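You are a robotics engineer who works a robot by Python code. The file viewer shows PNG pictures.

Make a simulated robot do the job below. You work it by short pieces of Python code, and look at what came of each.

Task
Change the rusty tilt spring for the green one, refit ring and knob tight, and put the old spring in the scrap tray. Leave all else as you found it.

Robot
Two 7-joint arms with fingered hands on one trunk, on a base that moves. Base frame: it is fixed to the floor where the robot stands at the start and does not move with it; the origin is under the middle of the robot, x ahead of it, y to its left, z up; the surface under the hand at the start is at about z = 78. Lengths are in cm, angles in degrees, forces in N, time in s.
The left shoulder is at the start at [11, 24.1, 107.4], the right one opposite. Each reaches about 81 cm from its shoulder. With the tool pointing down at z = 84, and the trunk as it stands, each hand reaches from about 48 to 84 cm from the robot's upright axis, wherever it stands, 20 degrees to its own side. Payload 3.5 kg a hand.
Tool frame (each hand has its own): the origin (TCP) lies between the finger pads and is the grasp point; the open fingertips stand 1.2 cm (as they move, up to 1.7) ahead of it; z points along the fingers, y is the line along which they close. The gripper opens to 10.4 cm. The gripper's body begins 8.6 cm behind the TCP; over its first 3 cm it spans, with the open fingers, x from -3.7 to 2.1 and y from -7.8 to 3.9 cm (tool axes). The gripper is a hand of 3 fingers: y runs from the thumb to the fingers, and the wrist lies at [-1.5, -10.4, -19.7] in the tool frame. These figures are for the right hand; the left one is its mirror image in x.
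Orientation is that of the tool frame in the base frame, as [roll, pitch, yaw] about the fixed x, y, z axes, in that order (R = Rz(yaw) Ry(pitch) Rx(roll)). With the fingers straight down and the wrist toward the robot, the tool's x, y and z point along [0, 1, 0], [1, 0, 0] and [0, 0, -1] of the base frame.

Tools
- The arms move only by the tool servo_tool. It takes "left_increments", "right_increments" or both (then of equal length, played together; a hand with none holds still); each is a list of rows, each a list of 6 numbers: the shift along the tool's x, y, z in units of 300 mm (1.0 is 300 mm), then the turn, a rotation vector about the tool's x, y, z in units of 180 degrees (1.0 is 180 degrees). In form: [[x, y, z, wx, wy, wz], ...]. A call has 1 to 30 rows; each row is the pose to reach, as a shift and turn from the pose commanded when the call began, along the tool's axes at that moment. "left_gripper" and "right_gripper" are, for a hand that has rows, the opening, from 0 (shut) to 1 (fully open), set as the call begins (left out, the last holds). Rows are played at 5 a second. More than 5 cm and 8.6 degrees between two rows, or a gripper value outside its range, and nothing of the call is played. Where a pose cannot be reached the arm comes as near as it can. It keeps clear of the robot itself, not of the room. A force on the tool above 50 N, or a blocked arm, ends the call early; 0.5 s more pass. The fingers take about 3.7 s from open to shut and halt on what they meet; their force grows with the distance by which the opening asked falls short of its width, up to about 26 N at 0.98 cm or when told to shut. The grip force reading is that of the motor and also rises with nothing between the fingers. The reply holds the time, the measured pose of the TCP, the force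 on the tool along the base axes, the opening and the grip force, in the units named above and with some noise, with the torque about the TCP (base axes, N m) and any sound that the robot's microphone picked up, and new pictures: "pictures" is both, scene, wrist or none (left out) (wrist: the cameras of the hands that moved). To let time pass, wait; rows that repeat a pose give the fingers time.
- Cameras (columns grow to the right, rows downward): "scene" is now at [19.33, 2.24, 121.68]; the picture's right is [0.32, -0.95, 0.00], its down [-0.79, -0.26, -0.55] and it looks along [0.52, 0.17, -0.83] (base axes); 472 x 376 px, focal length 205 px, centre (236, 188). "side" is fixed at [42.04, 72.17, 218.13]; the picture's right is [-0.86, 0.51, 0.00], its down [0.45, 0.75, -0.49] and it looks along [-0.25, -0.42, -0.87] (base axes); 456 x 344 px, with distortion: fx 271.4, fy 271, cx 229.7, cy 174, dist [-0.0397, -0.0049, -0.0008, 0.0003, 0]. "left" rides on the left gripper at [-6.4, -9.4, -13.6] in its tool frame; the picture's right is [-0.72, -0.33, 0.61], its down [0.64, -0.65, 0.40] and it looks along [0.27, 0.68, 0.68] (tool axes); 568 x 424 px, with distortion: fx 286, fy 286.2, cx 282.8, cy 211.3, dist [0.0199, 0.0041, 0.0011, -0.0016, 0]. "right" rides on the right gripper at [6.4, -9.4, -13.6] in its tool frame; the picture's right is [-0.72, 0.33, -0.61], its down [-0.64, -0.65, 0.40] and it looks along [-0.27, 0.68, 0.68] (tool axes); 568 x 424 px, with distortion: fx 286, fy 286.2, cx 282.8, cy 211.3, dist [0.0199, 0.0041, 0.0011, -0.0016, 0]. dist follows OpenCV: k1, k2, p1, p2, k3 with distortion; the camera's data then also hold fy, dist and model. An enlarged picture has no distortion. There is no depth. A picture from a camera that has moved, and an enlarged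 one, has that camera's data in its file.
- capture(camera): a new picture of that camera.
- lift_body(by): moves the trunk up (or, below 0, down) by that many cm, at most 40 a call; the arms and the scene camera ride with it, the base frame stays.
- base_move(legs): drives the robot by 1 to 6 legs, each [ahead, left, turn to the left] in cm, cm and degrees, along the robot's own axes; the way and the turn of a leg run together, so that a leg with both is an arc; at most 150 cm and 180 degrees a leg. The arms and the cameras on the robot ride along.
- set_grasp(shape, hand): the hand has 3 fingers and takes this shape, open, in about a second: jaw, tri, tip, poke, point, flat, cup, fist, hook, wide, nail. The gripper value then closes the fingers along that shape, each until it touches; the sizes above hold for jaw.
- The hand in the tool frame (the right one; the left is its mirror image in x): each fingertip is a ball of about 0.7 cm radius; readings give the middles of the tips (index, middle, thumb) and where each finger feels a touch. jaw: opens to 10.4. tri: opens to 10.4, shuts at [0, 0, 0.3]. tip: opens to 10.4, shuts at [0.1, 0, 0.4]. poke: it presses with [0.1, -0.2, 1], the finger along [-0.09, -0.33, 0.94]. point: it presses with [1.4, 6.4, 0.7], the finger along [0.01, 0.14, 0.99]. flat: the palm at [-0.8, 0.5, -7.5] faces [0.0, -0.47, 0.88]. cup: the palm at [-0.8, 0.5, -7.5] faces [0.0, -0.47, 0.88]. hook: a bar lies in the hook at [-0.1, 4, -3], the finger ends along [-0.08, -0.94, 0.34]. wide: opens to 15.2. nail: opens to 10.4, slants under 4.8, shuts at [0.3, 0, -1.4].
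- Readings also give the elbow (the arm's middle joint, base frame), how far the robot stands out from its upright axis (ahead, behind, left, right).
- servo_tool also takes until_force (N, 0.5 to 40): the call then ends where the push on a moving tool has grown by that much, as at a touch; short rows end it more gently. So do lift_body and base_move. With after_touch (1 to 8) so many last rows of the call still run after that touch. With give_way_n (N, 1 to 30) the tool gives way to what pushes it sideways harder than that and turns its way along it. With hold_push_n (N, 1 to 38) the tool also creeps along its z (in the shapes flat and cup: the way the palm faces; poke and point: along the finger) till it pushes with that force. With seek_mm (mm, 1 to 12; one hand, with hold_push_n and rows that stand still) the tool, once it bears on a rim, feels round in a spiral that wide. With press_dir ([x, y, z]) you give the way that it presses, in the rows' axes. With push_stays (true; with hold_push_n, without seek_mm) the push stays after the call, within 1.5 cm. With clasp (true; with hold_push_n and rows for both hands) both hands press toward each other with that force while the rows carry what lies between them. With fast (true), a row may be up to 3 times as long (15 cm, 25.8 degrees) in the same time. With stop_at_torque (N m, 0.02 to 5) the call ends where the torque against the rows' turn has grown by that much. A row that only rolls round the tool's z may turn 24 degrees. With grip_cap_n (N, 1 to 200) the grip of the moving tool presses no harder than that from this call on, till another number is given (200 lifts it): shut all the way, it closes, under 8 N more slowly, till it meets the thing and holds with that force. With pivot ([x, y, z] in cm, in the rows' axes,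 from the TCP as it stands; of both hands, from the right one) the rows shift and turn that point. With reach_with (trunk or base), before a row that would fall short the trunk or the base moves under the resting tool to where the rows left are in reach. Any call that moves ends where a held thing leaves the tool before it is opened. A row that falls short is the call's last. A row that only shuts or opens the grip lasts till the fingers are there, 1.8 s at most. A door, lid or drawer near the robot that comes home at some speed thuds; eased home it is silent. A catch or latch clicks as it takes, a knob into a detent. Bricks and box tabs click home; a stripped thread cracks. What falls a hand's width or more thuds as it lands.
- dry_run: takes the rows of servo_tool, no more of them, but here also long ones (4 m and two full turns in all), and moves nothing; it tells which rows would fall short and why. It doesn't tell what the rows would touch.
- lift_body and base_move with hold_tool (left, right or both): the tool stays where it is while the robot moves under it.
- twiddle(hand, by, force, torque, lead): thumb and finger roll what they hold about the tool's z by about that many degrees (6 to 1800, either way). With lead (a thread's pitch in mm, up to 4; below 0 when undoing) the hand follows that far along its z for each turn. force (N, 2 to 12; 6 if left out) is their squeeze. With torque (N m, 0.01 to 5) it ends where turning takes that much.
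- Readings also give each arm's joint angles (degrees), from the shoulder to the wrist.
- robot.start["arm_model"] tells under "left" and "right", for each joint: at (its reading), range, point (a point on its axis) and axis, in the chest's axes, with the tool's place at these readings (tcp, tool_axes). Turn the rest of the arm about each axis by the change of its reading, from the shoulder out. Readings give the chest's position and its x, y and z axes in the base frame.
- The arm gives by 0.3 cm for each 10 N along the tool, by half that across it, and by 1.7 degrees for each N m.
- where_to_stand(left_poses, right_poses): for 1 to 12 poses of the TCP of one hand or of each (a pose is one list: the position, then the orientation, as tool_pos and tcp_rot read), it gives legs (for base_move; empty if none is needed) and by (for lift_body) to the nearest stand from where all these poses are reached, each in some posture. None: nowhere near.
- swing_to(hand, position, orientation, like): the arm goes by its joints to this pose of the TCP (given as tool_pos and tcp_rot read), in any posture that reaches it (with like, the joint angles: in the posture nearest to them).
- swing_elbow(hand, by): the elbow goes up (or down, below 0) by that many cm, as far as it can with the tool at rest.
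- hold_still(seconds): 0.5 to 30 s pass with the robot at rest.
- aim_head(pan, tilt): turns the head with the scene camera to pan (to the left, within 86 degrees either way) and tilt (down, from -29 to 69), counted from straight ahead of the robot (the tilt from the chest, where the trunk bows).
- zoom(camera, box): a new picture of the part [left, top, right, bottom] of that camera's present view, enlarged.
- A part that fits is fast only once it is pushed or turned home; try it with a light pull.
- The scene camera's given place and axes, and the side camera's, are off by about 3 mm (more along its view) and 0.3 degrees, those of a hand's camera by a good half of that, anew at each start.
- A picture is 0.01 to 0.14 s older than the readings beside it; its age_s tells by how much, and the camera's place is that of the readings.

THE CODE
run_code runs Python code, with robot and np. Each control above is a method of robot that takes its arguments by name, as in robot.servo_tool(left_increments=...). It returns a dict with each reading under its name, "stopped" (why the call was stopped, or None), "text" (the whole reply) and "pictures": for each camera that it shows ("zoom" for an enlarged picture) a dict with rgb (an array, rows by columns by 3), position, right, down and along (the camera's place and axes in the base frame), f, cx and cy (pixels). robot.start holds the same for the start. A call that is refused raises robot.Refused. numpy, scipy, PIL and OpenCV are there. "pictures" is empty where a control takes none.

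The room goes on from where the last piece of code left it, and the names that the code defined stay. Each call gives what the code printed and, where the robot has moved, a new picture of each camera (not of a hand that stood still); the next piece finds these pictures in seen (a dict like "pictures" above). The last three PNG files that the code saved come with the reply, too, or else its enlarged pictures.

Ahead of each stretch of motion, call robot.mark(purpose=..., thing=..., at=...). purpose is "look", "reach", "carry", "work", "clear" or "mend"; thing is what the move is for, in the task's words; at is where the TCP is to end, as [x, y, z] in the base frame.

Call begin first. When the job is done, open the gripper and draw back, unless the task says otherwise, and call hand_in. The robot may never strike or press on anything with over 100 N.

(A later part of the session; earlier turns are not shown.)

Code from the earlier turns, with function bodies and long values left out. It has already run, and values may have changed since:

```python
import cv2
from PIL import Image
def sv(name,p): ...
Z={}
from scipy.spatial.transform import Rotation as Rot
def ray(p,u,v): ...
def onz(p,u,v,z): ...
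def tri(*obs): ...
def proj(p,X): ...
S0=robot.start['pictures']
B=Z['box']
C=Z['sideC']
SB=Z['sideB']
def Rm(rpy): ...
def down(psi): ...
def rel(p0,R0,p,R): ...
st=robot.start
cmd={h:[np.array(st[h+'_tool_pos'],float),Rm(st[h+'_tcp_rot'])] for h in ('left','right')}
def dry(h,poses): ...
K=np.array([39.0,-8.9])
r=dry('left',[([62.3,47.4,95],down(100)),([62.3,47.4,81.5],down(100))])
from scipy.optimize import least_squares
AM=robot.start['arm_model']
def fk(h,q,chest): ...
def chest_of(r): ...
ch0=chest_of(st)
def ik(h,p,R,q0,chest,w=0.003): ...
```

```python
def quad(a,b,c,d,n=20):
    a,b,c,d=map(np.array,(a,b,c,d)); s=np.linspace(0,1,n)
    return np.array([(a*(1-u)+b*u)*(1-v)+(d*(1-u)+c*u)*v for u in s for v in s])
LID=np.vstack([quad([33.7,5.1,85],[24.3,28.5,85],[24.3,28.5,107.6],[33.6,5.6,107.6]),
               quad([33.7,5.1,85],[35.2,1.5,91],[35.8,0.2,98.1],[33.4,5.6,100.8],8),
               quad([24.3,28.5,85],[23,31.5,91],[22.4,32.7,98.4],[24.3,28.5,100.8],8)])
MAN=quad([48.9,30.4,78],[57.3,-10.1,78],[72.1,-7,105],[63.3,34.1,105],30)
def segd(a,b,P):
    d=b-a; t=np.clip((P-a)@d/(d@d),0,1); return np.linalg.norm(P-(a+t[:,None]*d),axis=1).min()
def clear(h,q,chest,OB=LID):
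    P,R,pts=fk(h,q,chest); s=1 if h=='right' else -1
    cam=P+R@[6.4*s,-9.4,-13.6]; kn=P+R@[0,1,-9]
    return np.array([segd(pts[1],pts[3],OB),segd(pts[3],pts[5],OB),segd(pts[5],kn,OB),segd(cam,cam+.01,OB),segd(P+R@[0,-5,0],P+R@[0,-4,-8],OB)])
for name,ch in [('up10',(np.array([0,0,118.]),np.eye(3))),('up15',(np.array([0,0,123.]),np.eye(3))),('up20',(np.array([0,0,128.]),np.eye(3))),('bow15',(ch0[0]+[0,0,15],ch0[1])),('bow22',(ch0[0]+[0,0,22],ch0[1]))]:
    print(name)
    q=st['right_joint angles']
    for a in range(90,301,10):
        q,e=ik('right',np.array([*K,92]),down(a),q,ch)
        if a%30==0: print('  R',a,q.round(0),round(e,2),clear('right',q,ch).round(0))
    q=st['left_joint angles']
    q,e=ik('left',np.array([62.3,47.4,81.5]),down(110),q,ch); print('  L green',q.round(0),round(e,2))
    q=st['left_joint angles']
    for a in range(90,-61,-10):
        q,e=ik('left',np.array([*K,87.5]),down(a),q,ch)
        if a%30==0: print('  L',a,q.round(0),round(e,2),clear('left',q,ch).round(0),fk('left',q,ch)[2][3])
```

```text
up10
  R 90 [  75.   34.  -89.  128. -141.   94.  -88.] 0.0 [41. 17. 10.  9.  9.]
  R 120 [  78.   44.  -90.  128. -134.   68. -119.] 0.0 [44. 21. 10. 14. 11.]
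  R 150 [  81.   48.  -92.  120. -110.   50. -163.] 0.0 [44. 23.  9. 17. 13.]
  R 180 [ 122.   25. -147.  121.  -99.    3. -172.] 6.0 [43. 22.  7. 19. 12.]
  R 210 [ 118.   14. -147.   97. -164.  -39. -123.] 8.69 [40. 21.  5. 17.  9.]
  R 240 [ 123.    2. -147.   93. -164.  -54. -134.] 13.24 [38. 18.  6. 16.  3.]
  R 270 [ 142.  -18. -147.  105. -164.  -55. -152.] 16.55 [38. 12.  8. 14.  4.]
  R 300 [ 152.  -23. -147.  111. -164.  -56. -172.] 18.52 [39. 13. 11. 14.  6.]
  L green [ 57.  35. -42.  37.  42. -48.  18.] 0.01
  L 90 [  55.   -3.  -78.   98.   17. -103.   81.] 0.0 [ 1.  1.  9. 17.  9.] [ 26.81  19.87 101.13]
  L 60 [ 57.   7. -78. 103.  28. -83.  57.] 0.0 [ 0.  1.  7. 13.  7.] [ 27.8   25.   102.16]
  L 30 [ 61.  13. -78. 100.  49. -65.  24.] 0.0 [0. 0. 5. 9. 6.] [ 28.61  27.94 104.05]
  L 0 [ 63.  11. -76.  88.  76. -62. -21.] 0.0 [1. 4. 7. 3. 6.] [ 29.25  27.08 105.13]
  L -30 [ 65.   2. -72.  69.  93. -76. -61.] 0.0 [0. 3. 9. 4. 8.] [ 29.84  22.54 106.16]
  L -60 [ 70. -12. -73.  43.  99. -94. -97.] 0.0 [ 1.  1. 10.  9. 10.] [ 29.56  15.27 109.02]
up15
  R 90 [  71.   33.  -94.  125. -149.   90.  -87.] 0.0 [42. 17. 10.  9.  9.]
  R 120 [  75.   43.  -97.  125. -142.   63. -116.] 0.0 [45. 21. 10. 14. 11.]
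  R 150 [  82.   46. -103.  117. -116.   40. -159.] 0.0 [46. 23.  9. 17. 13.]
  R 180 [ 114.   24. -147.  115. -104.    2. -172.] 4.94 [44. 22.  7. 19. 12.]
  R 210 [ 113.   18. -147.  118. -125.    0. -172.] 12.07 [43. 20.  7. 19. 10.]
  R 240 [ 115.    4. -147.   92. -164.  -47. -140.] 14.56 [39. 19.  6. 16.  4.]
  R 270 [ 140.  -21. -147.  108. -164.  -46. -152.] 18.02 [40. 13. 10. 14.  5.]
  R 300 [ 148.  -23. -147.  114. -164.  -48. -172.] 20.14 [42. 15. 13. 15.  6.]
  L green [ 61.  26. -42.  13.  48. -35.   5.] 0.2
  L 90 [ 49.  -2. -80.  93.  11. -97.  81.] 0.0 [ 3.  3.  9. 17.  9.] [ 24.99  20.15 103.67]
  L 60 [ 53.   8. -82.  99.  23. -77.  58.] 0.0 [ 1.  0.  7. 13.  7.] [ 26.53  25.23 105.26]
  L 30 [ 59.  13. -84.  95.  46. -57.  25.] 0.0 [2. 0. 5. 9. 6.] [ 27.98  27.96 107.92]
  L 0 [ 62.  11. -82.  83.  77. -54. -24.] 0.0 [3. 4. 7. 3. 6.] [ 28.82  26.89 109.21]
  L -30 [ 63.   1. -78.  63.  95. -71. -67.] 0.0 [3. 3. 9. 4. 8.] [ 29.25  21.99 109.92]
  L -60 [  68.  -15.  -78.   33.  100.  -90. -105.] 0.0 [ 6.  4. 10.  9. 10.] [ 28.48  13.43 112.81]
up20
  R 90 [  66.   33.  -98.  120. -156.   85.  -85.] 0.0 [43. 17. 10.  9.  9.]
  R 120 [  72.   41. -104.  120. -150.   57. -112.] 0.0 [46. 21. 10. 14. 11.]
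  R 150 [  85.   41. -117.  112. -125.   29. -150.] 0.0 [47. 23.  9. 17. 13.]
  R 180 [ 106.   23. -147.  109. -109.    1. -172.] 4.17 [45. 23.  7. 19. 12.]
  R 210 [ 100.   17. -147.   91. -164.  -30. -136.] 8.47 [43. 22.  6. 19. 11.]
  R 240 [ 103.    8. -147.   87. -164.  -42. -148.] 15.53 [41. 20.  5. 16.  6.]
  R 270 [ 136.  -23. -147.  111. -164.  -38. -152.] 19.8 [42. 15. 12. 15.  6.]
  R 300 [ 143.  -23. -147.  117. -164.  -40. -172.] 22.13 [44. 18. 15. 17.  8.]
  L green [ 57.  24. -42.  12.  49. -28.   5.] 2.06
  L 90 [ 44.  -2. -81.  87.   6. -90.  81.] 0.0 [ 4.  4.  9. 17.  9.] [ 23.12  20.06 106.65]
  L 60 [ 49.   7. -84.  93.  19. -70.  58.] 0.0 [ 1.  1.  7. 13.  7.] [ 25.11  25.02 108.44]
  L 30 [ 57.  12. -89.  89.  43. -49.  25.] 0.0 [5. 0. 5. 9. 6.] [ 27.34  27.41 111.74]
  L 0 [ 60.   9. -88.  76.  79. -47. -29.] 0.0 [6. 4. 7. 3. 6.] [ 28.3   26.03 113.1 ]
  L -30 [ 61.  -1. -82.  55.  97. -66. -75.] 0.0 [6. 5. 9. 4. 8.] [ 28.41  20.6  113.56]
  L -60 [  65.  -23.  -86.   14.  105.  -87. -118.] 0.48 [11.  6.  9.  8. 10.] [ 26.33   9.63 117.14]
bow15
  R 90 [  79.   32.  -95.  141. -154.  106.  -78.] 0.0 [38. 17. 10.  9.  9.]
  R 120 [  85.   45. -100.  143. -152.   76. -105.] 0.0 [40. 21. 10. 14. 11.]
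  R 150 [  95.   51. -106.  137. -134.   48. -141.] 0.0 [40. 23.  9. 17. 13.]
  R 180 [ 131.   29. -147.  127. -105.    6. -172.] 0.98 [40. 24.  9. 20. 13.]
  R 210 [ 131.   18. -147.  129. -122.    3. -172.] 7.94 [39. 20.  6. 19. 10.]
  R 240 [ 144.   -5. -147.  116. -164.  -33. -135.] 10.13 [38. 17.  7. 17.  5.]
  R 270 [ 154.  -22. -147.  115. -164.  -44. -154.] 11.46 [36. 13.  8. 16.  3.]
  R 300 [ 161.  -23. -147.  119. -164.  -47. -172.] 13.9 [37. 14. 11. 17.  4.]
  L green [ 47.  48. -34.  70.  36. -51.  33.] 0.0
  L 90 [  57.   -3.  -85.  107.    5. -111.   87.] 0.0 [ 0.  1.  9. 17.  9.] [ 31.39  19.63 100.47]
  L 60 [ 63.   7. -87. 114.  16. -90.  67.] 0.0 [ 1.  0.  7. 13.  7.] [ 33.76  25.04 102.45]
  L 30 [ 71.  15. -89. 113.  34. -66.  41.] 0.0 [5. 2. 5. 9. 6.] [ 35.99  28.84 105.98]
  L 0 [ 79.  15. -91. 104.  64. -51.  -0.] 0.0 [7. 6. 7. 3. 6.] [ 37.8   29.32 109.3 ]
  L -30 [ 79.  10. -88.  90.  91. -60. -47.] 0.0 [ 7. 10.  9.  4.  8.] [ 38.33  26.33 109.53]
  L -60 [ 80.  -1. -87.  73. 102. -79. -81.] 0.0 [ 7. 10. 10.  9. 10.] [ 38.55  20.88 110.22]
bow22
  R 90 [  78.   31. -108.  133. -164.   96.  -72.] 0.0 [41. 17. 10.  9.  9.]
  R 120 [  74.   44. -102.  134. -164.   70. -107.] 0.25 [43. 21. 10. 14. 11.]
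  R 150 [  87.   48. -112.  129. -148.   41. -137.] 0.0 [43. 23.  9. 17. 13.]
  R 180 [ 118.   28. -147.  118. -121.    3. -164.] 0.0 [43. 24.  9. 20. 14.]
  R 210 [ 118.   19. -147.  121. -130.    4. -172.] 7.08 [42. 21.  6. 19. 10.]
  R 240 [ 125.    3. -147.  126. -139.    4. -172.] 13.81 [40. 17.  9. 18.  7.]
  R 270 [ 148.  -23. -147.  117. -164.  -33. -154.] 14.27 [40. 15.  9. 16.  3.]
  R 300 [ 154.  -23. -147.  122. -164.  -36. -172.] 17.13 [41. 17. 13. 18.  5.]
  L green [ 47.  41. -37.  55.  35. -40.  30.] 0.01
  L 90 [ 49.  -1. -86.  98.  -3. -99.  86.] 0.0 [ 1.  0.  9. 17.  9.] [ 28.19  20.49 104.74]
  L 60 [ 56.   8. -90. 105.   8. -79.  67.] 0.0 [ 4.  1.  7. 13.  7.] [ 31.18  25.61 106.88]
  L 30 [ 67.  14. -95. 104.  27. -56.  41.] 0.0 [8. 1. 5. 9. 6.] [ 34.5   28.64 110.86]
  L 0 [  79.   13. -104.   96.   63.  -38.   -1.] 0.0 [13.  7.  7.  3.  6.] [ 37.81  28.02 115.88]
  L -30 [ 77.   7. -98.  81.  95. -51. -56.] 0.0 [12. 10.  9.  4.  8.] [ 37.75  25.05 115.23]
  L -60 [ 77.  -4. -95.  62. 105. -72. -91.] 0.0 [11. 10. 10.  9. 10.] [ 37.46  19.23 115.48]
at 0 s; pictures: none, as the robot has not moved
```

```python
def chs(th,L,x=0,y=0): return (np.array([x,y,108.+L]),Rot.from_euler('z',th,degrees=True).as_matrix())
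for th,L in [(-15,16),(-25,16),(-25,20),(-20,20)]:
    ch=chs(th,L); print('th',th,'L',L)
    for nm,q in (('cur',[70,33,-90,110,-140,80,-88]),('flip',[70,33,-90,110,40,-80,92])):
        ok=[]
        for a in range(80,271,10):
            q,e=ik('right',np.array([*K,92]),down(a),q,ch)
            if e>0.05: break
            ok.append((a,q.round(0)))
        print('  R',nm,ok[0],ok[-1])
    q,e=ik('left',np.array([62.3,47.4,81.5]),down(90),st['left_joint angles'],ch); print('  L green',q.round(0),round(e,2),clear('left',q,ch).round(0),clear('left',q,ch,MAN).round(0))
    q=st['left_joint angles']
    for a in range(60,-61,-15):
        q,e=ik('left',np.array([*K,87.5]),down(a),q,ch)
        if a<-20: print('  L',a,q.round(0),round(e,2),clear('left',q,ch).round(0),fk('left',q,ch)[2][3])
```

```text
th -15 L 16
  R cur (80, array([  71.,   14.,  -95.,  110., -147.,   89.,  -87.])) (150, array([  95.,   21., -120.,  100.,  -96.,   24., -172.]))
  R flip (80, array([ 71.,  14., -95., 110.,  33., -89.,  93.])) (270, array([  78.,  -17.,  -97.,   30.,  108., -109., -146.]))
  L green [ 31.  53. -22.  45.  67. -41. -14.] 0.01 [10. 14. 34. 31. 38.] [36. 18. 15. 10. 15.]
  L -30 [ 56.  22. -71.  83.  88. -67. -55.] 0.0 [5. 8. 9. 4. 8.] [ 34.09  24.9  108.5 ]
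  L -45 [ 58.  17. -71.  75.  94. -76. -72.] 0.0 [5. 7. 9. 6. 9.] [ 34.52  22.17 109.1 ]
  L -60 [ 61.  12. -72.  65.  96. -85. -88.] 0.0 [ 5.  7. 10.  9. 10.] [ 34.76  19.07 109.98]
th -25 L 16
  R cur (80, array([  72.,    5.,  -96.,  101., -146.,   83.,  -93.])) (140, array([  80.,   14., -100.,   94., -108.,   41., -169.]))
  R flip (80, array([ 72.,   5., -96., 101.,  34., -83.,  87.])) (220, array([  75.,  -14.,  -87.,   36.,  112.,  -92., -107.]))
  L green [ -1.  63.  -2.  57.  73. -36.  -7.] 0.01 [11. 16. 34. 31. 38.] [37. 18. 15. 10. 15.]
  L -30 [ 53.  36. -70.  96.  87. -62. -48.] 0.0 [ 7. 10.  9.  4.  8.] [ 37.8   26.22 109.06]
  L -45 [ 55.  32. -70.  88.  94. -71. -65.] 0.0 [ 7. 10.  9.  6.  9.] [ 38.27  23.78 109.22]
  L -60 [ 57.  27. -71.  80.  98. -80. -80.] 0.0 [ 7. 10. 10.  9. 10.] [ 38.64  20.98 109.62]
th -25 L 20
  R cur (80, array([  68.,    4.,  -99.,   97., -151.,   79.,  -93.])) (140, array([  80.,   12., -108.,   90., -108.,   34., -168.]))
  R flip (80, array([ 68.,   4., -99.,  97.,  29., -79.,  87.])) (220, array([  71.,  -19.,  -92.,   23.,  113.,  -91., -115.]))
  L green [  7.  57.  -4.  46.  74. -34. -18.] 0.01 [12. 14. 34. 31. 38.] [36. 18. 15. 10. 15.]
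  L -30 [ 52.  35. -75.  90.  88. -57. -52.] 0.0 [10. 10.  9.  4.  8.] [ 37.51  25.7  112.4 ]
  L -45 [ 54.  31. -74.  83.  95. -66. -70.] 0.0 [10. 10.  9.  6.  9.] [ 37.9   23.19 112.48]
  L -60 [ 56.  26. -75.  75.  98. -76. -85.] 0.0 [10. 10. 10.  9. 10.] [ 38.19  20.3  112.83]
th -20 L 20
  R cur (80, array([  68.,    9.,  -98.,  102., -151.,   82.,  -89.])) (140, array([  82.,   17., -111.,   95., -114.,   32., -159.]))
  R flip (80, array([ 68.,   9., -99., 102.,  29., -82.,  91.])) (230, array([  72.,  -13.,  -94.,   31.,  114.,  -92., -118.]))
  L green [ 22.  53. -15.  40.  72. -36. -21.] 0.01 [11. 13. 34. 31. 38.] [36. 18. 15. 10. 15.]
  L -30 [ 53.  28. -75.  84.  89. -60. -56.] 0.0 [9. 9. 9. 4. 8.] [ 35.56  25.12 111.9 ]
  L -45 [ 55.  23. -75.  76.  95. -69. -74.] 0.0 [9. 9. 9. 6. 9.] [ 35.95  22.44 112.21]
  L -60 [ 58.  18. -76.  67.  98. -78. -89.] 0.0 [ 9.  9. 10.  9. 10.] [ 36.18  19.37 112.8 ]
at 0 s; pictures: none, as the robot has not moved
```

```python
def show(r,h=None):
    hs=[h] if h else ['left','right']
    print('t',r.get('time'),'stopped:',r['stopped'])
    for k in r:
        if k in('text','pictures','stopped','time','arm_model','stands out','trunk travel left (down, up)','head pan, tilt','chest axes','robot x, y, heading'): continue
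        if k.startswith(('left_','right_')) and not any(k.startswith(x) for x in hs): continue
        print('  ',k,r[k])
robot.mark(purpose='reach',thing='knob',at=[47.9,-7.3,120.9])
r=robot.lift_body(by=18); print(r['text']); last=r
```

```text
time: 2.7
left_tool_pos: [44.96, 31.05, 118.79]
left_tcp_rot: [-179.7, 0.1, 89.9]
left_contact_force: [-0.3, 0.3, -0.3]
left_ft_torque: [-0.01, -0.01, 0.03]
left_width: 10.38
left_gripper_force: 0.0
left_shape: jaw
left_fingertips: [[-0.57, 5.76, 0.25], [1.11, 5.92, 0.42], [0.0, -5.97, 0.23]]
left_joint angles: [66.8, 57.4, -25.8, 121.9, 66.0, -107.4, 42.4]
left_elbow: [21.63, 48.92, 119.56]
right_tool_pos: [47.84, -7.41, 120.84]
right_tcp_rot: [179.8, -0.1, 90.0]
right_contact_force: [-0.2, -0.2, -0.8]
right_ft_torque: [-0.01, -0.02, -0.02]
right_width: 10.37
right_gripper_force: 0.1
right_shape: jaw
right_fingertips: [[0.59, 5.84, 0.33], [-1.07, 5.8, 0.38], [-0.02, -5.93, 0.22]]
right_joint angles: [107.1, 27.0, -75.0, 108.7, -110.4, 99.6, -102.9]
right_elbow: [32.71, -35.45, 132.25]
trunk travel left (down, up): [-35.3, 40.1]
robot x, y, heading: [-0.12, 0.32, 0.2]
stands out: [55.5, 24.0, 56.6, 41.6]
chest position: [3.26, 0.03, 125.82]
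chest axes: [[0.996, 0.0, -0.089], [0.0, 1.0, 0.0], [0.089, 0.0, 0.996]]
head pan, tilt: [18.5, 56.5]
at 3 s; pictures: scene, right, left, side
```

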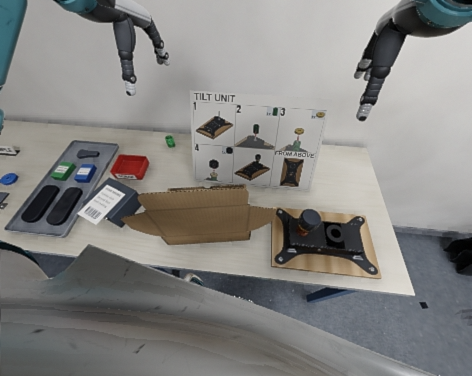

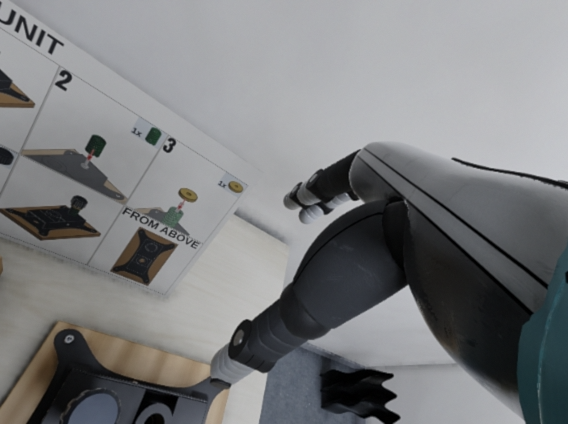

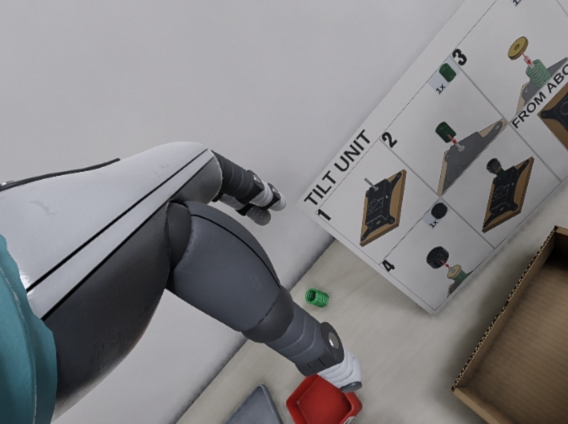

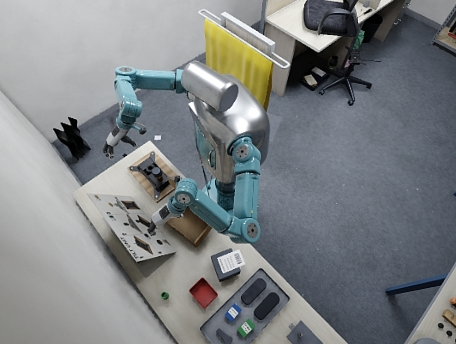

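```python
def zm(n,c,b,save=True):
    r=robot.zoom(camera=c,box=[int(round(x)) for x in b]); Z[n]=r['pictures']['zoom']
    if save:
        im=Image.fromarray(Z[n]['rgb']); im.resize((im.width*2,im.height*2),Image.LANCZOS).save(n+'.png')
    return Z[n]
S1=dict(seen)
zm('left1','scene',[0,110,190,250]); zm('tray1','left',[265,270,395,424]); zm('side2','side',[190,230,360,344])
zm('k_r1','right',[40,350,140,424],False); zm('k_s1','scene',[275,190,350,252],False); zm('k_d1','side',[120,145,196,202],False)
zm('g_l1','left',[270,262,365,333],False); zm('g_s1','scene',[132,110,210,172],False); zm('g_d1','side',[128,267,204,324],False)
```

```text
at 3 s; pictures: left1.png, tray1.png, side2.png
```

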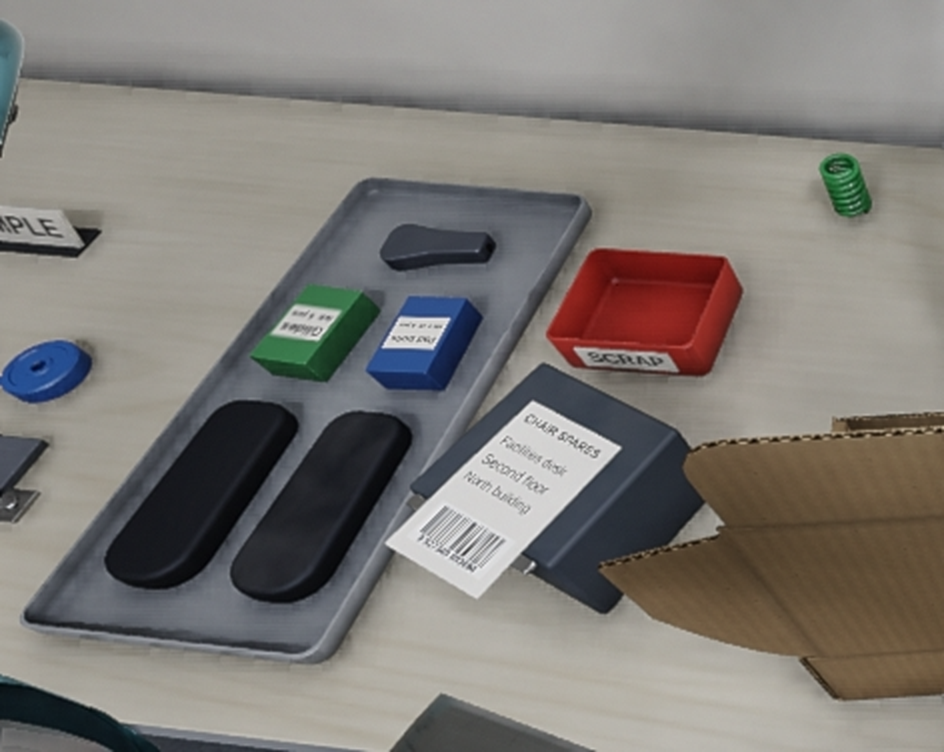

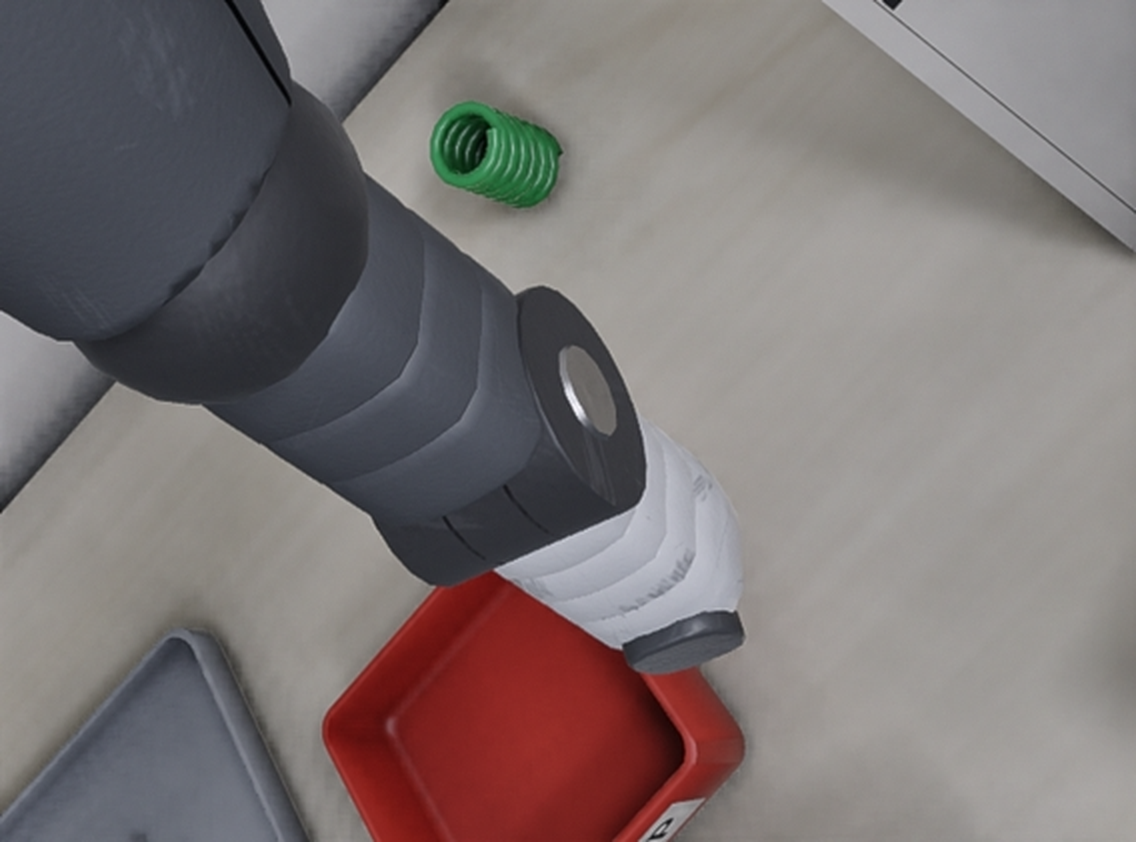

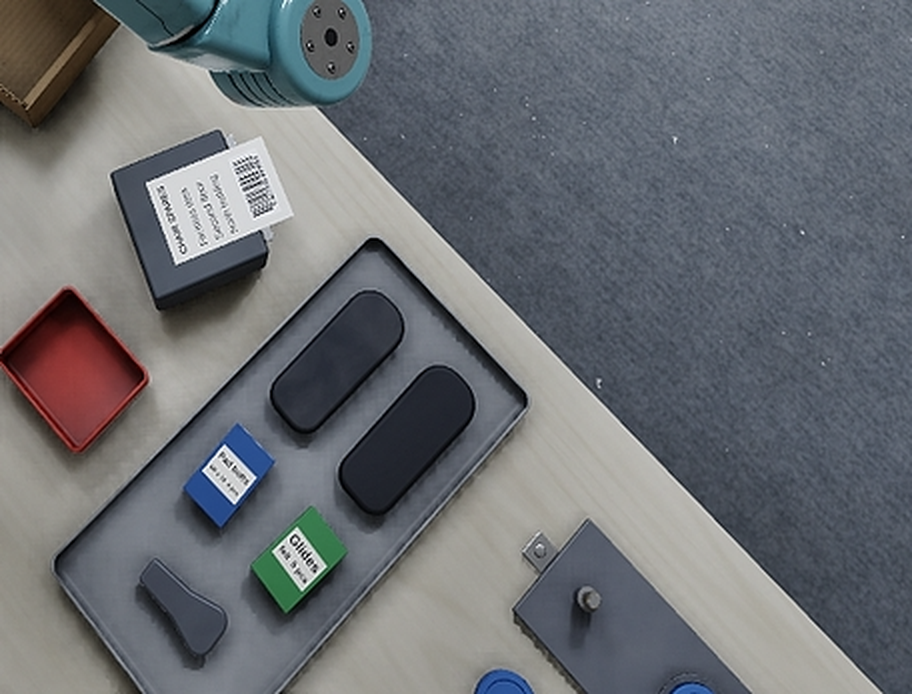

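```python
def circ(c,r,n=90):
    a=np.linspace(0,2*np.pi,n); return np.array(c,float)+np.c_[r*np.cos(a),r*np.sin(a),0*a]
def overlay(n,circles=(),p=None,s=2,gamma=1,name=None):
    p=p or Z[n]; im=cv2.resize(np.ascontiguousarray(p['rgb']),None,fx=s,fy=s,interpolation=cv2.INTER_CUBIC)
    im=(255*(im/255.)**gamma).astype(np.uint8)
    for c,r in circles:
        for u,v in (proj(p,circ(c,r,60))*s): cv2.circle(im,(int(round(u)),int(round(v))),1,(0,255,255),-1)
    Image.fromarray(im).save((name or n)+'.png')
for n in ('k_r1','k_s1','k_d1'): overlay(n,[([39,-8.9,93.6],2.2)],gamma=0.7)
print(tri((Z['tray1'],464/2,145/2),(Z['gs'],355.5,103),(Z['sideL'],104,207.5),(Z['left1'],840/2,166/2)))
print('printer',tri((Z['left1'],546/2,364/2),(Z['side2'],157/2,298/2)),tri((Z['left1'],680/2,430/2),(Z['side2'],109/2,176/2)))
```

```text
(array([62.08, 47.13, 82.82]), [0.37, 0.17, 0.24, 0.14])
printer (array([36.9 , 54.43, 85.57]), [0.14, 0.14]) (array([35.38, 43.1 , 85.4 ]), [0.24, 0.24])
at 3 s; pictures: k_r1.png, k_s1.png, k_d1.png
```

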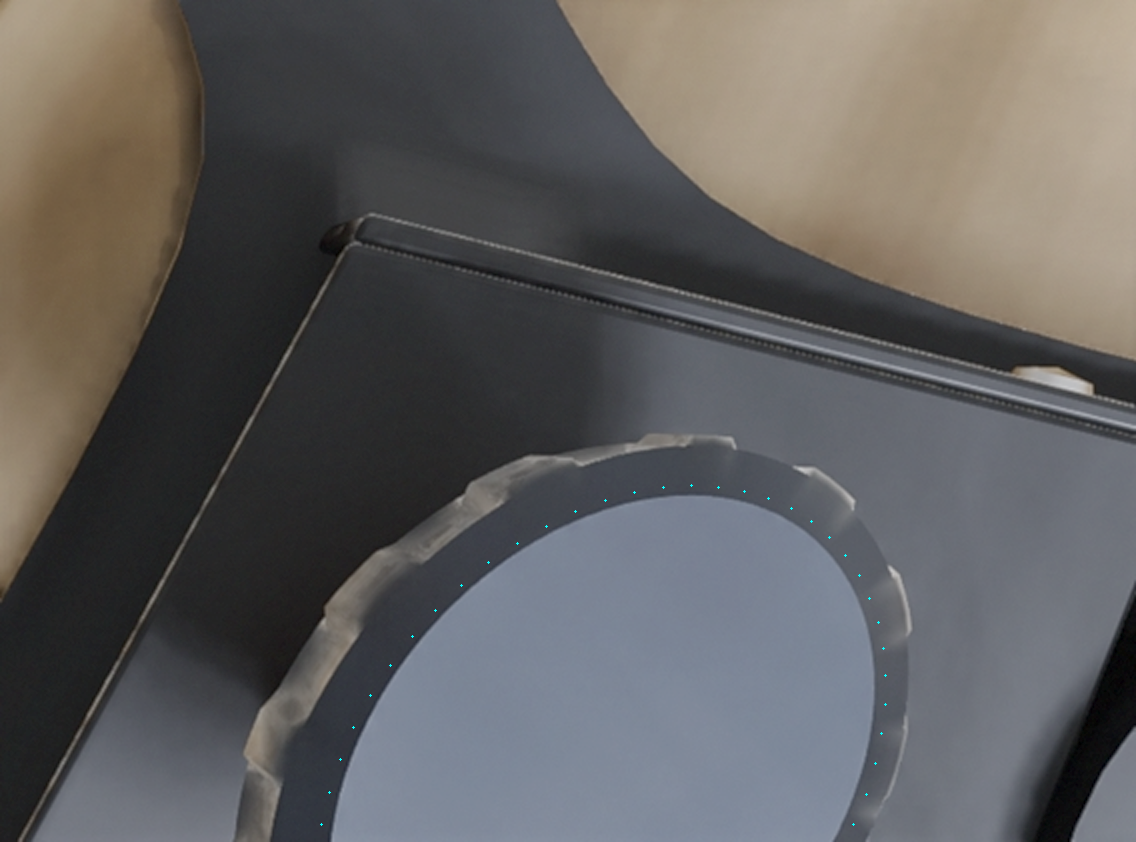

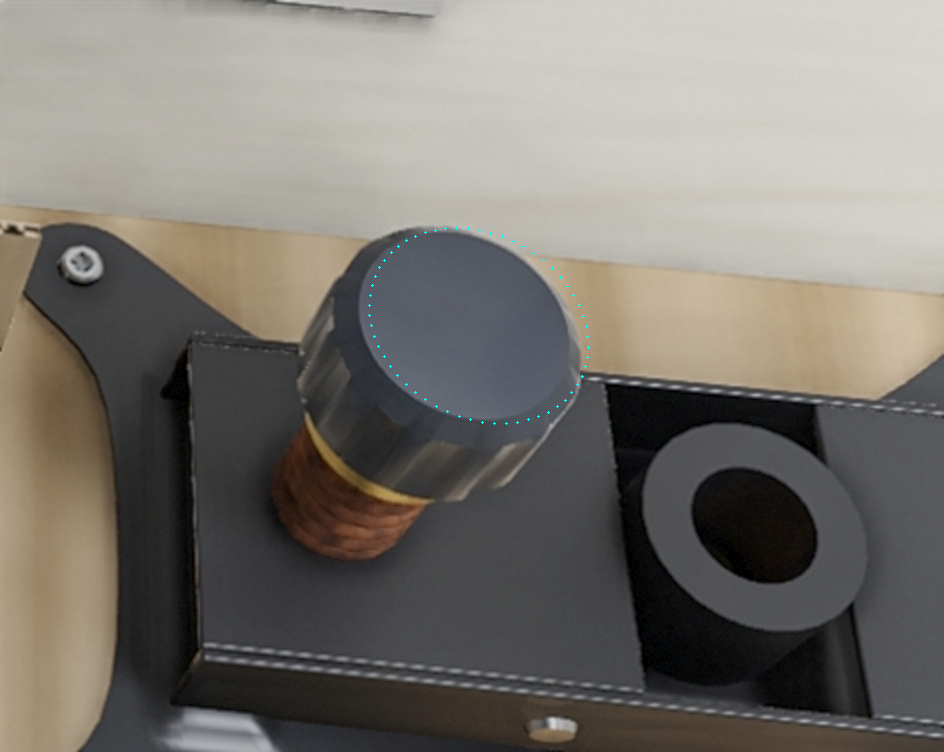

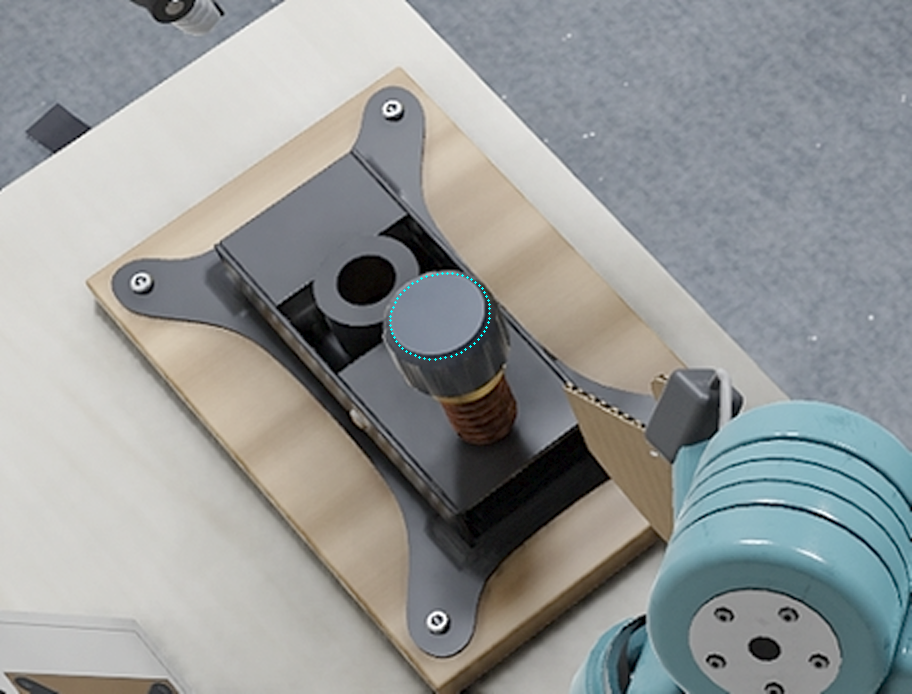

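```python
def fitc(p,pts,z,s=2):
    P=np.array([onz(p,u/s,v/s,z)[:2] for u,v in pts]); A=np.c_[2*P,np.ones(len(P))]
    x=np.linalg.lstsq(A,(P**2).sum(1),rcond=None)[0]; r=np.sqrt(x[2]+x[0]**2+x[1]**2)
    return x[:2],r,np.std(np.linalg.norm(P-x[:2],axis=1))
c,rr,e=fitc(Z['knob'],[(407,250),(520,160),(713,335),(600,421),(470,370),(650,215)],93.5); print(c,rr,e)
print('housing corner',tri((Z['knob'],118/2,337/2),(Z['k_r1'],350/2,245/2),(Z['k_d1'],466/2,512/2)))
overlay('knob',[([*c,93.5],2.1),([*c,93],2.5),([*c,90],2.55),([*c,89.2],2.0),([*c,84.3],1.55)],gamma=.7)
c2=np.array([39,-8.9])
overlay('k_d1',[([*c2,93.6],2.1),([*c2,90.1],2.55),([*c2,89.3],2.0),([*c2,84.4],1.55)],gamma=.7,s=3)
ch1=chest_of(last)
def chr_(th): 
    Rz=Rot.from_euler('z',th,degrees=True).as_matrix(); return Rz@ch1[0],Rz@ch1[1]
def ik_el(h,p,R,q0,chest,ez):
    lo,hi=np.array(AM[h]['range']).T; q0=np.clip(np.array(q0,float),lo+.01,hi-.01)
    def f(q):
        P,RR,pts=fk(h,q,chest)
        return np.r_[P-p,30*cv2.Rodrigues(R.T@RR)[0][:,0],0.05*(pts[3][2]-ez)]
    s=least_squares(f,q0,bounds=(lo,hi),max_nfev=60); return s.x,np.linalg.norm(s.fun[:6])
for th in (0,-10,-20):
    ch=chr_(th); print('th',th)
    for nm,q in (('cur',[70,33,-90,110,-140,80,-88]),('flip',[70,33,-90,110,40,-80,92])):
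        ok=[]
        for a in range(80,301,10):
            q,e=ik('right',np.array([*K,92]),down(a),q,ch)
            if e>0.05: break
            ok.append((a,q.round(0)))
        print('  R',nm,ok[0],ok[-1])
    for ez in (110,115,120):
        q,e=ik_el('left',np.array([*K,87.5]),down(-50),[55,23,-75,76,95,-69,-74],ch,ez)
        print('  L',q.round(0),round(e,2),clear('left',q,ch).round(0),fk('left',q,ch)[2][3])
    q,e=ik('left',np.array([62.1,47.1,81.5]),down(80),st['left_joint angles'],ch); print('  L green',q.round(0),round(e,2),clear('left',q,ch).round(0),clear('left',q,ch,MAN).round(0))
```

```text
[38.98 -8.72] 2.1179976154608613 0.021540975733864248
housing corner (array([41.96, -4.74, 83.91]), [0.21, 0.15, 0.11])
th 0
  R cur (80, array([  69.,   30.,  -95.,  127., -154.,  100.,  -75.])) (160, array([  93.,   44., -116.,  118., -114.,   30., -166.]))
  R flip (80, array([  69.,   30.,  -95.,  127.,   26., -100.,  105.])) (300, array([  87.,    9., -106.,   76.,  109., -101., -143.]))
  L [ 62.  -6. -70.  56.  87. -85. -86.] 0.0 [ 3.  3. 10.  7.  9.] [ 30.58  18.4  110.02]
  L [ 75.  -4. -96.  56. 113. -71. -89.] 0.0 [ 9.  8. 10.  7.  9.] [ 33.15  19.1  114.95]
  L [  87.   -8. -120.   56.  142.  -60.  -98.] 0.0 [13. 10. 10.  7.  9.] [ 34.26  17.47 119.96]
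  L green [ 61.  29. -23.  12.  68. -42. -53.] 0.64 [10. 12. 34. 30. 38.] [34. 19. 15. 11. 15.]
th -10
  R cur (80, array([  71.,   19.,  -96.,  118., -153.,   95.,  -81.])) (170, array([ 116.,   10., -147.,  103., -164.,   -9., -104.]))
  R flip (80, array([ 71.,  19., -96., 118.,  27., -95.,  99.])) (300, array([  85.,   -7., -105.,   60.,  106., -106., -152.]))
  L [ 62.  11. -75.  73.  93. -77. -77.] 0.0 [ 6.  8. 10.  7.  9.] [ 35.26  21.43 110.  ]
  L [ 75.  12. -95.  73. 111. -65. -80.] 0.0 [11. 10. 10.  7.  9.] [ 37.67  21.5  114.97]
  L [  87.    9. -115.   73.  132.  -54.  -88.] 0.0 [14. 12. 10.  7.  9.] [ 38.97  19.89 119.96]
  L green [ 38.  47. -19.  40.  72. -45. -36.] 0.01 [10. 13. 35. 31. 38.] [35. 19. 15. 11. 16.]
th -20
  R cur (80, array([  73.,    9.,  -97.,  110., -151.,   90.,  -87.])) (150, array([  87.,   20., -107.,  101., -107.,   35., -172.]))
  R flip (80, array([ 73.,   9., -97., 110.,  29., -90.,  93.])) (280, array([  81.,  -23., -101.,   33.,  104., -109., -152.]))
  L [ 60.  26. -74.  87.  93. -72. -70.] 0.0 [ 8. 11. 10.  7.  9.] [ 39.02  23.02 110.  ]
  L [ 73.  28. -93.  87. 107. -60. -73.] 0.0 [12. 12. 10.  7.  9.] [ 41.47  22.74 115.  ]
  L [  86.   25. -112.   87.  124.  -48.  -79.] 0.0 [15. 13. 10.  7.  9.] [ 42.93  21.04 119.99]
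  L green [ 13.  55.   2.  52.  75. -44. -32.] 0.01 [10. 14. 35. 31. 38.] [36. 19. 15. 11. 16.]
at 3 s; pictures: knob.png, k_d1.png
```

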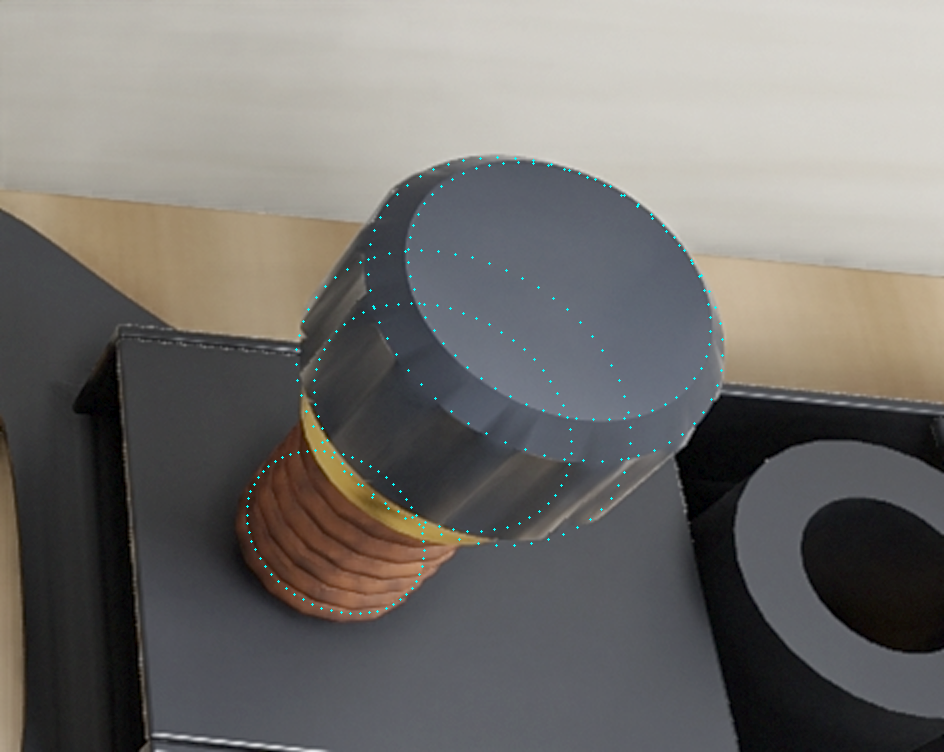

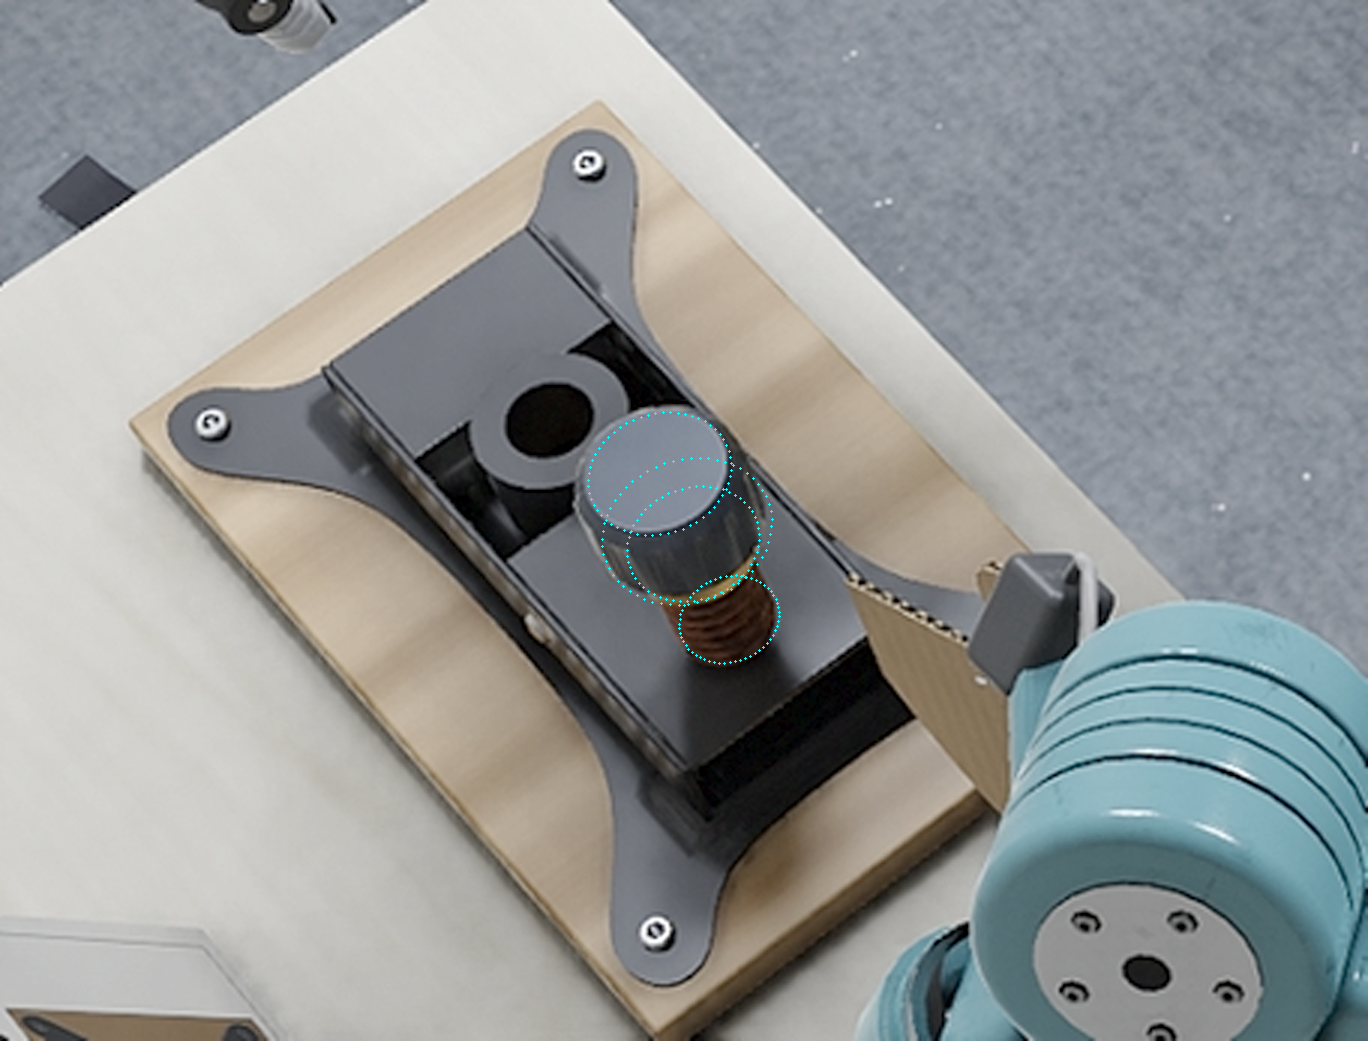

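```python
robot.mark(purpose='reach',thing='knob',at=[44.3,-19.5,120.8])
r=robot.base_move(legs=[[0,0,-15]]); print(r['text']); last=r
ch=chest_of(last)
qa=np.array(last['right_joint angles'])
for tgt,a in [([39,-8.9,112],90),([39,-8.9,106],90),([39,-8.9,112],120),([39,-8.9,110],160)]:
    qb,e=ik('right',np.array(tgt),down(a),[85,15,-90,112,40,-90,93],ch)
    pa=fk('right',qa,ch)[0]; print(tgt,a,qb.round(0),e)
    for s in np.linspace(0,1,7):
        q=qa+(qb-qa)*s; P,R,pts=fk('right',q,ch); print('   ',P,round(segd(pa,np.array(tgt,float),P[None]),1),clear('right',q,ch).min().round(0))
```

```text
time: 3.8
left_tool_pos: [51.52, 18.15, 118.87]
left_tcp_rot: [-179.7, -0.1, 74.9]
left_contact_force: [-0.1, -0.7, 0.2]
left_ft_torque: [0.04, 0.02, 0.0]
left_width: 10.38
left_gripper_force: 0.1
left_shape: jaw
left_fingertips: [[-0.57, 5.76, 0.25], [1.11, 5.92, 0.42], [0.0, -5.97, 0.23]]
left_joint angles: [67.0, 57.3, -25.9, 121.8, 66.0, -107.6, 42.4]
left_elbow: [33.75, 41.41, 119.77]
right_tool_pos: [44.28, -19.75, 120.9]
right_tcp_rot: [179.8, -0.1, 74.9]
right_contact_force: [0.1, 0.7, 0.2]
right_ft_torque: [0.03, -0.03, 0.01]
right_width: 10.36
right_gripper_force: 0.1
right_shape: jaw
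right_fingertips: [[0.59, 5.84, 0.33], [-1.07, 5.8, 0.38], [-0.02, -5.93, 0.22]]
right_joint angles: [107.1, 26.9, -75.0, 108.7, -110.4, 99.6, -102.9]
right_elbow: [22.38, -42.55, 132.41]
trunk travel left (down, up): [-35.3, 40.1]
robot x, y, heading: [0.1, -0.24, -15.0]
stands out: [55.5, 24.0, 56.4, 41.7]
chest position: [3.05, -0.93, 125.86]
chest axes: [[0.9618, -0.2589, -0.0889], [0.26, 0.9656, 0.0008], [0.0856, -0.0239, 0.996]]
head pan, tilt: [18.5, 56.5]
[39, -8.9, 112] 90 [  92.   15.  -74.  121.   57. -102.   82.] 0.0005583164280906009
    [ 44.26 -19.66 120.81] 0.0 28.0
    [ 37.32  -1.64 122.89] 13.2 19.0
    [ 33.09   6.83 134.66] 28.2 24.0
    [ 38.96   5.99 142.57] 33.2 29.0
    [ 47.48   1.86 137.42] 27.0 24.0
    [ 48.06  -2.64 123.6 ] 15.0 21.0
    [ 39.   -8.9 112. ] 0.0 15.0
[39, -8.9, 106] 90 [ 90.  17. -86. 122.  51. -94.  87.] 0.0003350746641656927
    [ 44.26 -19.66 120.81] 0.0 28.0
    [ 37.63  -2.52 121.08] 14.5 18.0
    [ 33.61   6.44 130.35] 27.9 21.0
    [ 38.93   6.92 136.58] 31.1 24.0
    [ 46.77   3.34 131.18] 25.0 20.0
    [ 47.46  -1.78 117.75] 14.3 17.0
    [ 39.   -8.9 106. ] 0.0 12.0
[39, -8.9, 112] 120 [ 93.  25. -76. 120.  67. -79.  51.] 0.0018756799897753644
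    [ 44.26 -19.66 120.81] 0.0 28.0
    [ 36.96  -3.79 121.87] 11.2 19.0
    [ 32.46   4.49 132.49] 25.3 24.0
    [ 37.71   4.32 141.06] 31.1 28.0
    [ 46.67   0.27 137.65] 26.0 27.0
    [ 48.35  -4.05 124.44] 14.6 23.0
    [ 39.   -8.9 112. ] 0.0 18.0
[39, -8.9, 110] 160 [ 79.  23. -63. 108.  85. -77.  -5.] 0.0038776513025614414
    [ 44.26 -19.66 120.81] 0.0 28.0
    [ 36.49  -3.77 122.1 ] 12.8 20.0
    [ 33.18   3.54 134.83] 27.6 26.0
    [ 41.53   0.86 144.26] 31.3 31.0
    [ 52.86  -4.84 138.26] 24.5 32.0
    [ 52.94  -7.53 121.69] 14.2 26.0
    [ 39.   -8.9 110. ] 0.0 18.0
at 4 s; pictures: scene, right, left, side
```

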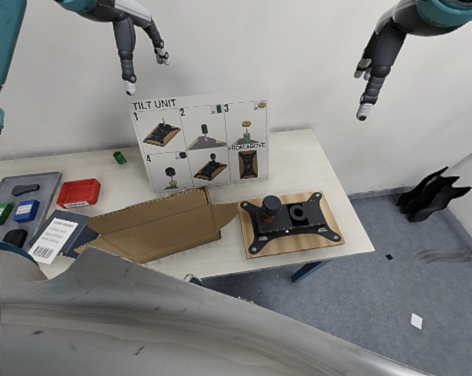

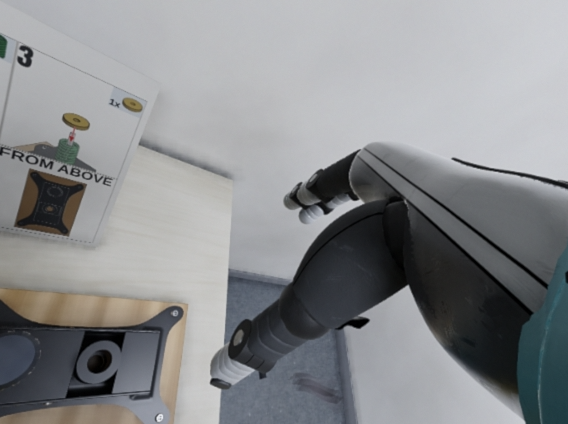

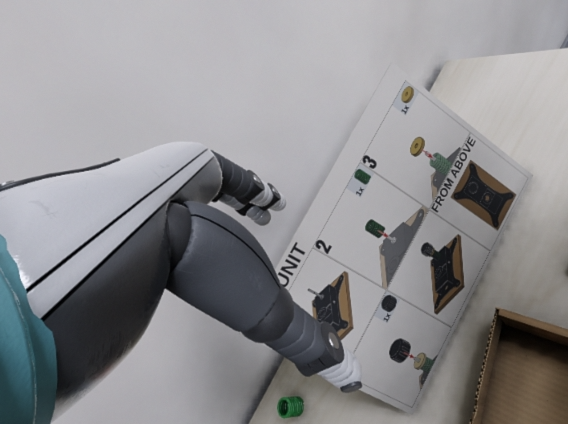

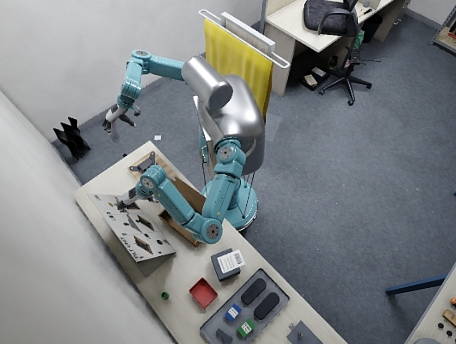

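```python
robot.mark(purpose='reach',thing='knob',at=[39.0,-8.9,92.0])
tgt=np.array([39.5,-10.5,113.]); qb,e=ik('right',tgt,down(90),[85,15,-90,112,40,-90,93],ch); print(qb,e)
try:
    r=robot.swing_to(hand='right',position=list(tgt),orientation=[180,0,90],like=[float(x) for x in qb]); print(r['text']); last=r
except robot.Refused as ex: print('refused',ex)
```

```text
[ 96.69  18.86 -77.07 121.04  61.01 -97.41  81.96] 0.0007716317820361733
time: 8.7
left_tool_pos: [51.61, 18.21, 118.84]
left_tcp_rot: [-179.8, 0.0, 74.9]
left_contact_force: [0.3, -1.1, 0.6]
left_ft_torque: [-0.01, 0.0, 0.01]
left_width: 10.38
left_gripper_force: 0.1
left_shape: jaw
left_fingertips: [[-0.57, 5.76, 0.25], [1.11, 5.92, 0.42], [0.0, -5.97, 0.23]]
left_joint angles: [67.0, 57.3, -25.7, 121.9, 66.0, -107.6, 42.4]
left_elbow: [33.62, 41.14, 120.04]
right_tool_pos: [39.48, -10.43, 112.91]
right_tcp_rot: [-179.9, 0.1, 90.0]
right_contact_force: [0.5, 0.1, -0.3]
right_ft_torque: [0.03, 0.0, 0.01]
right_width: 10.37
right_gripper_force: 0.1
right_shape: jaw
right_fingertips: [[0.59, 5.84, 0.33], [-1.07, 5.8, 0.38], [-0.02, -5.93, 0.22]]
right_joint angles: [95.0, 18.6, -75.5, 121.1, 60.1, -98.9, 81.0]
right_elbow: [25.65, -38.79, 126.26]
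trunk travel left (down, up): [-35.3, 40.1]
robot x, y, heading: [0.1, -0.24, -15.0]
stands out: [52.6, 24.0, 56.5, 37.3]
chest position: [3.11, -0.89, 125.97]
chest axes: [[0.9617, -0.2591, -0.0888], [0.2602, 0.9656, 0.0001], [0.0858, -0.0232, 0.996]]
head pan, tilt: [18.5, 56.5]
at 9 s; pictures: scene, right, side
```

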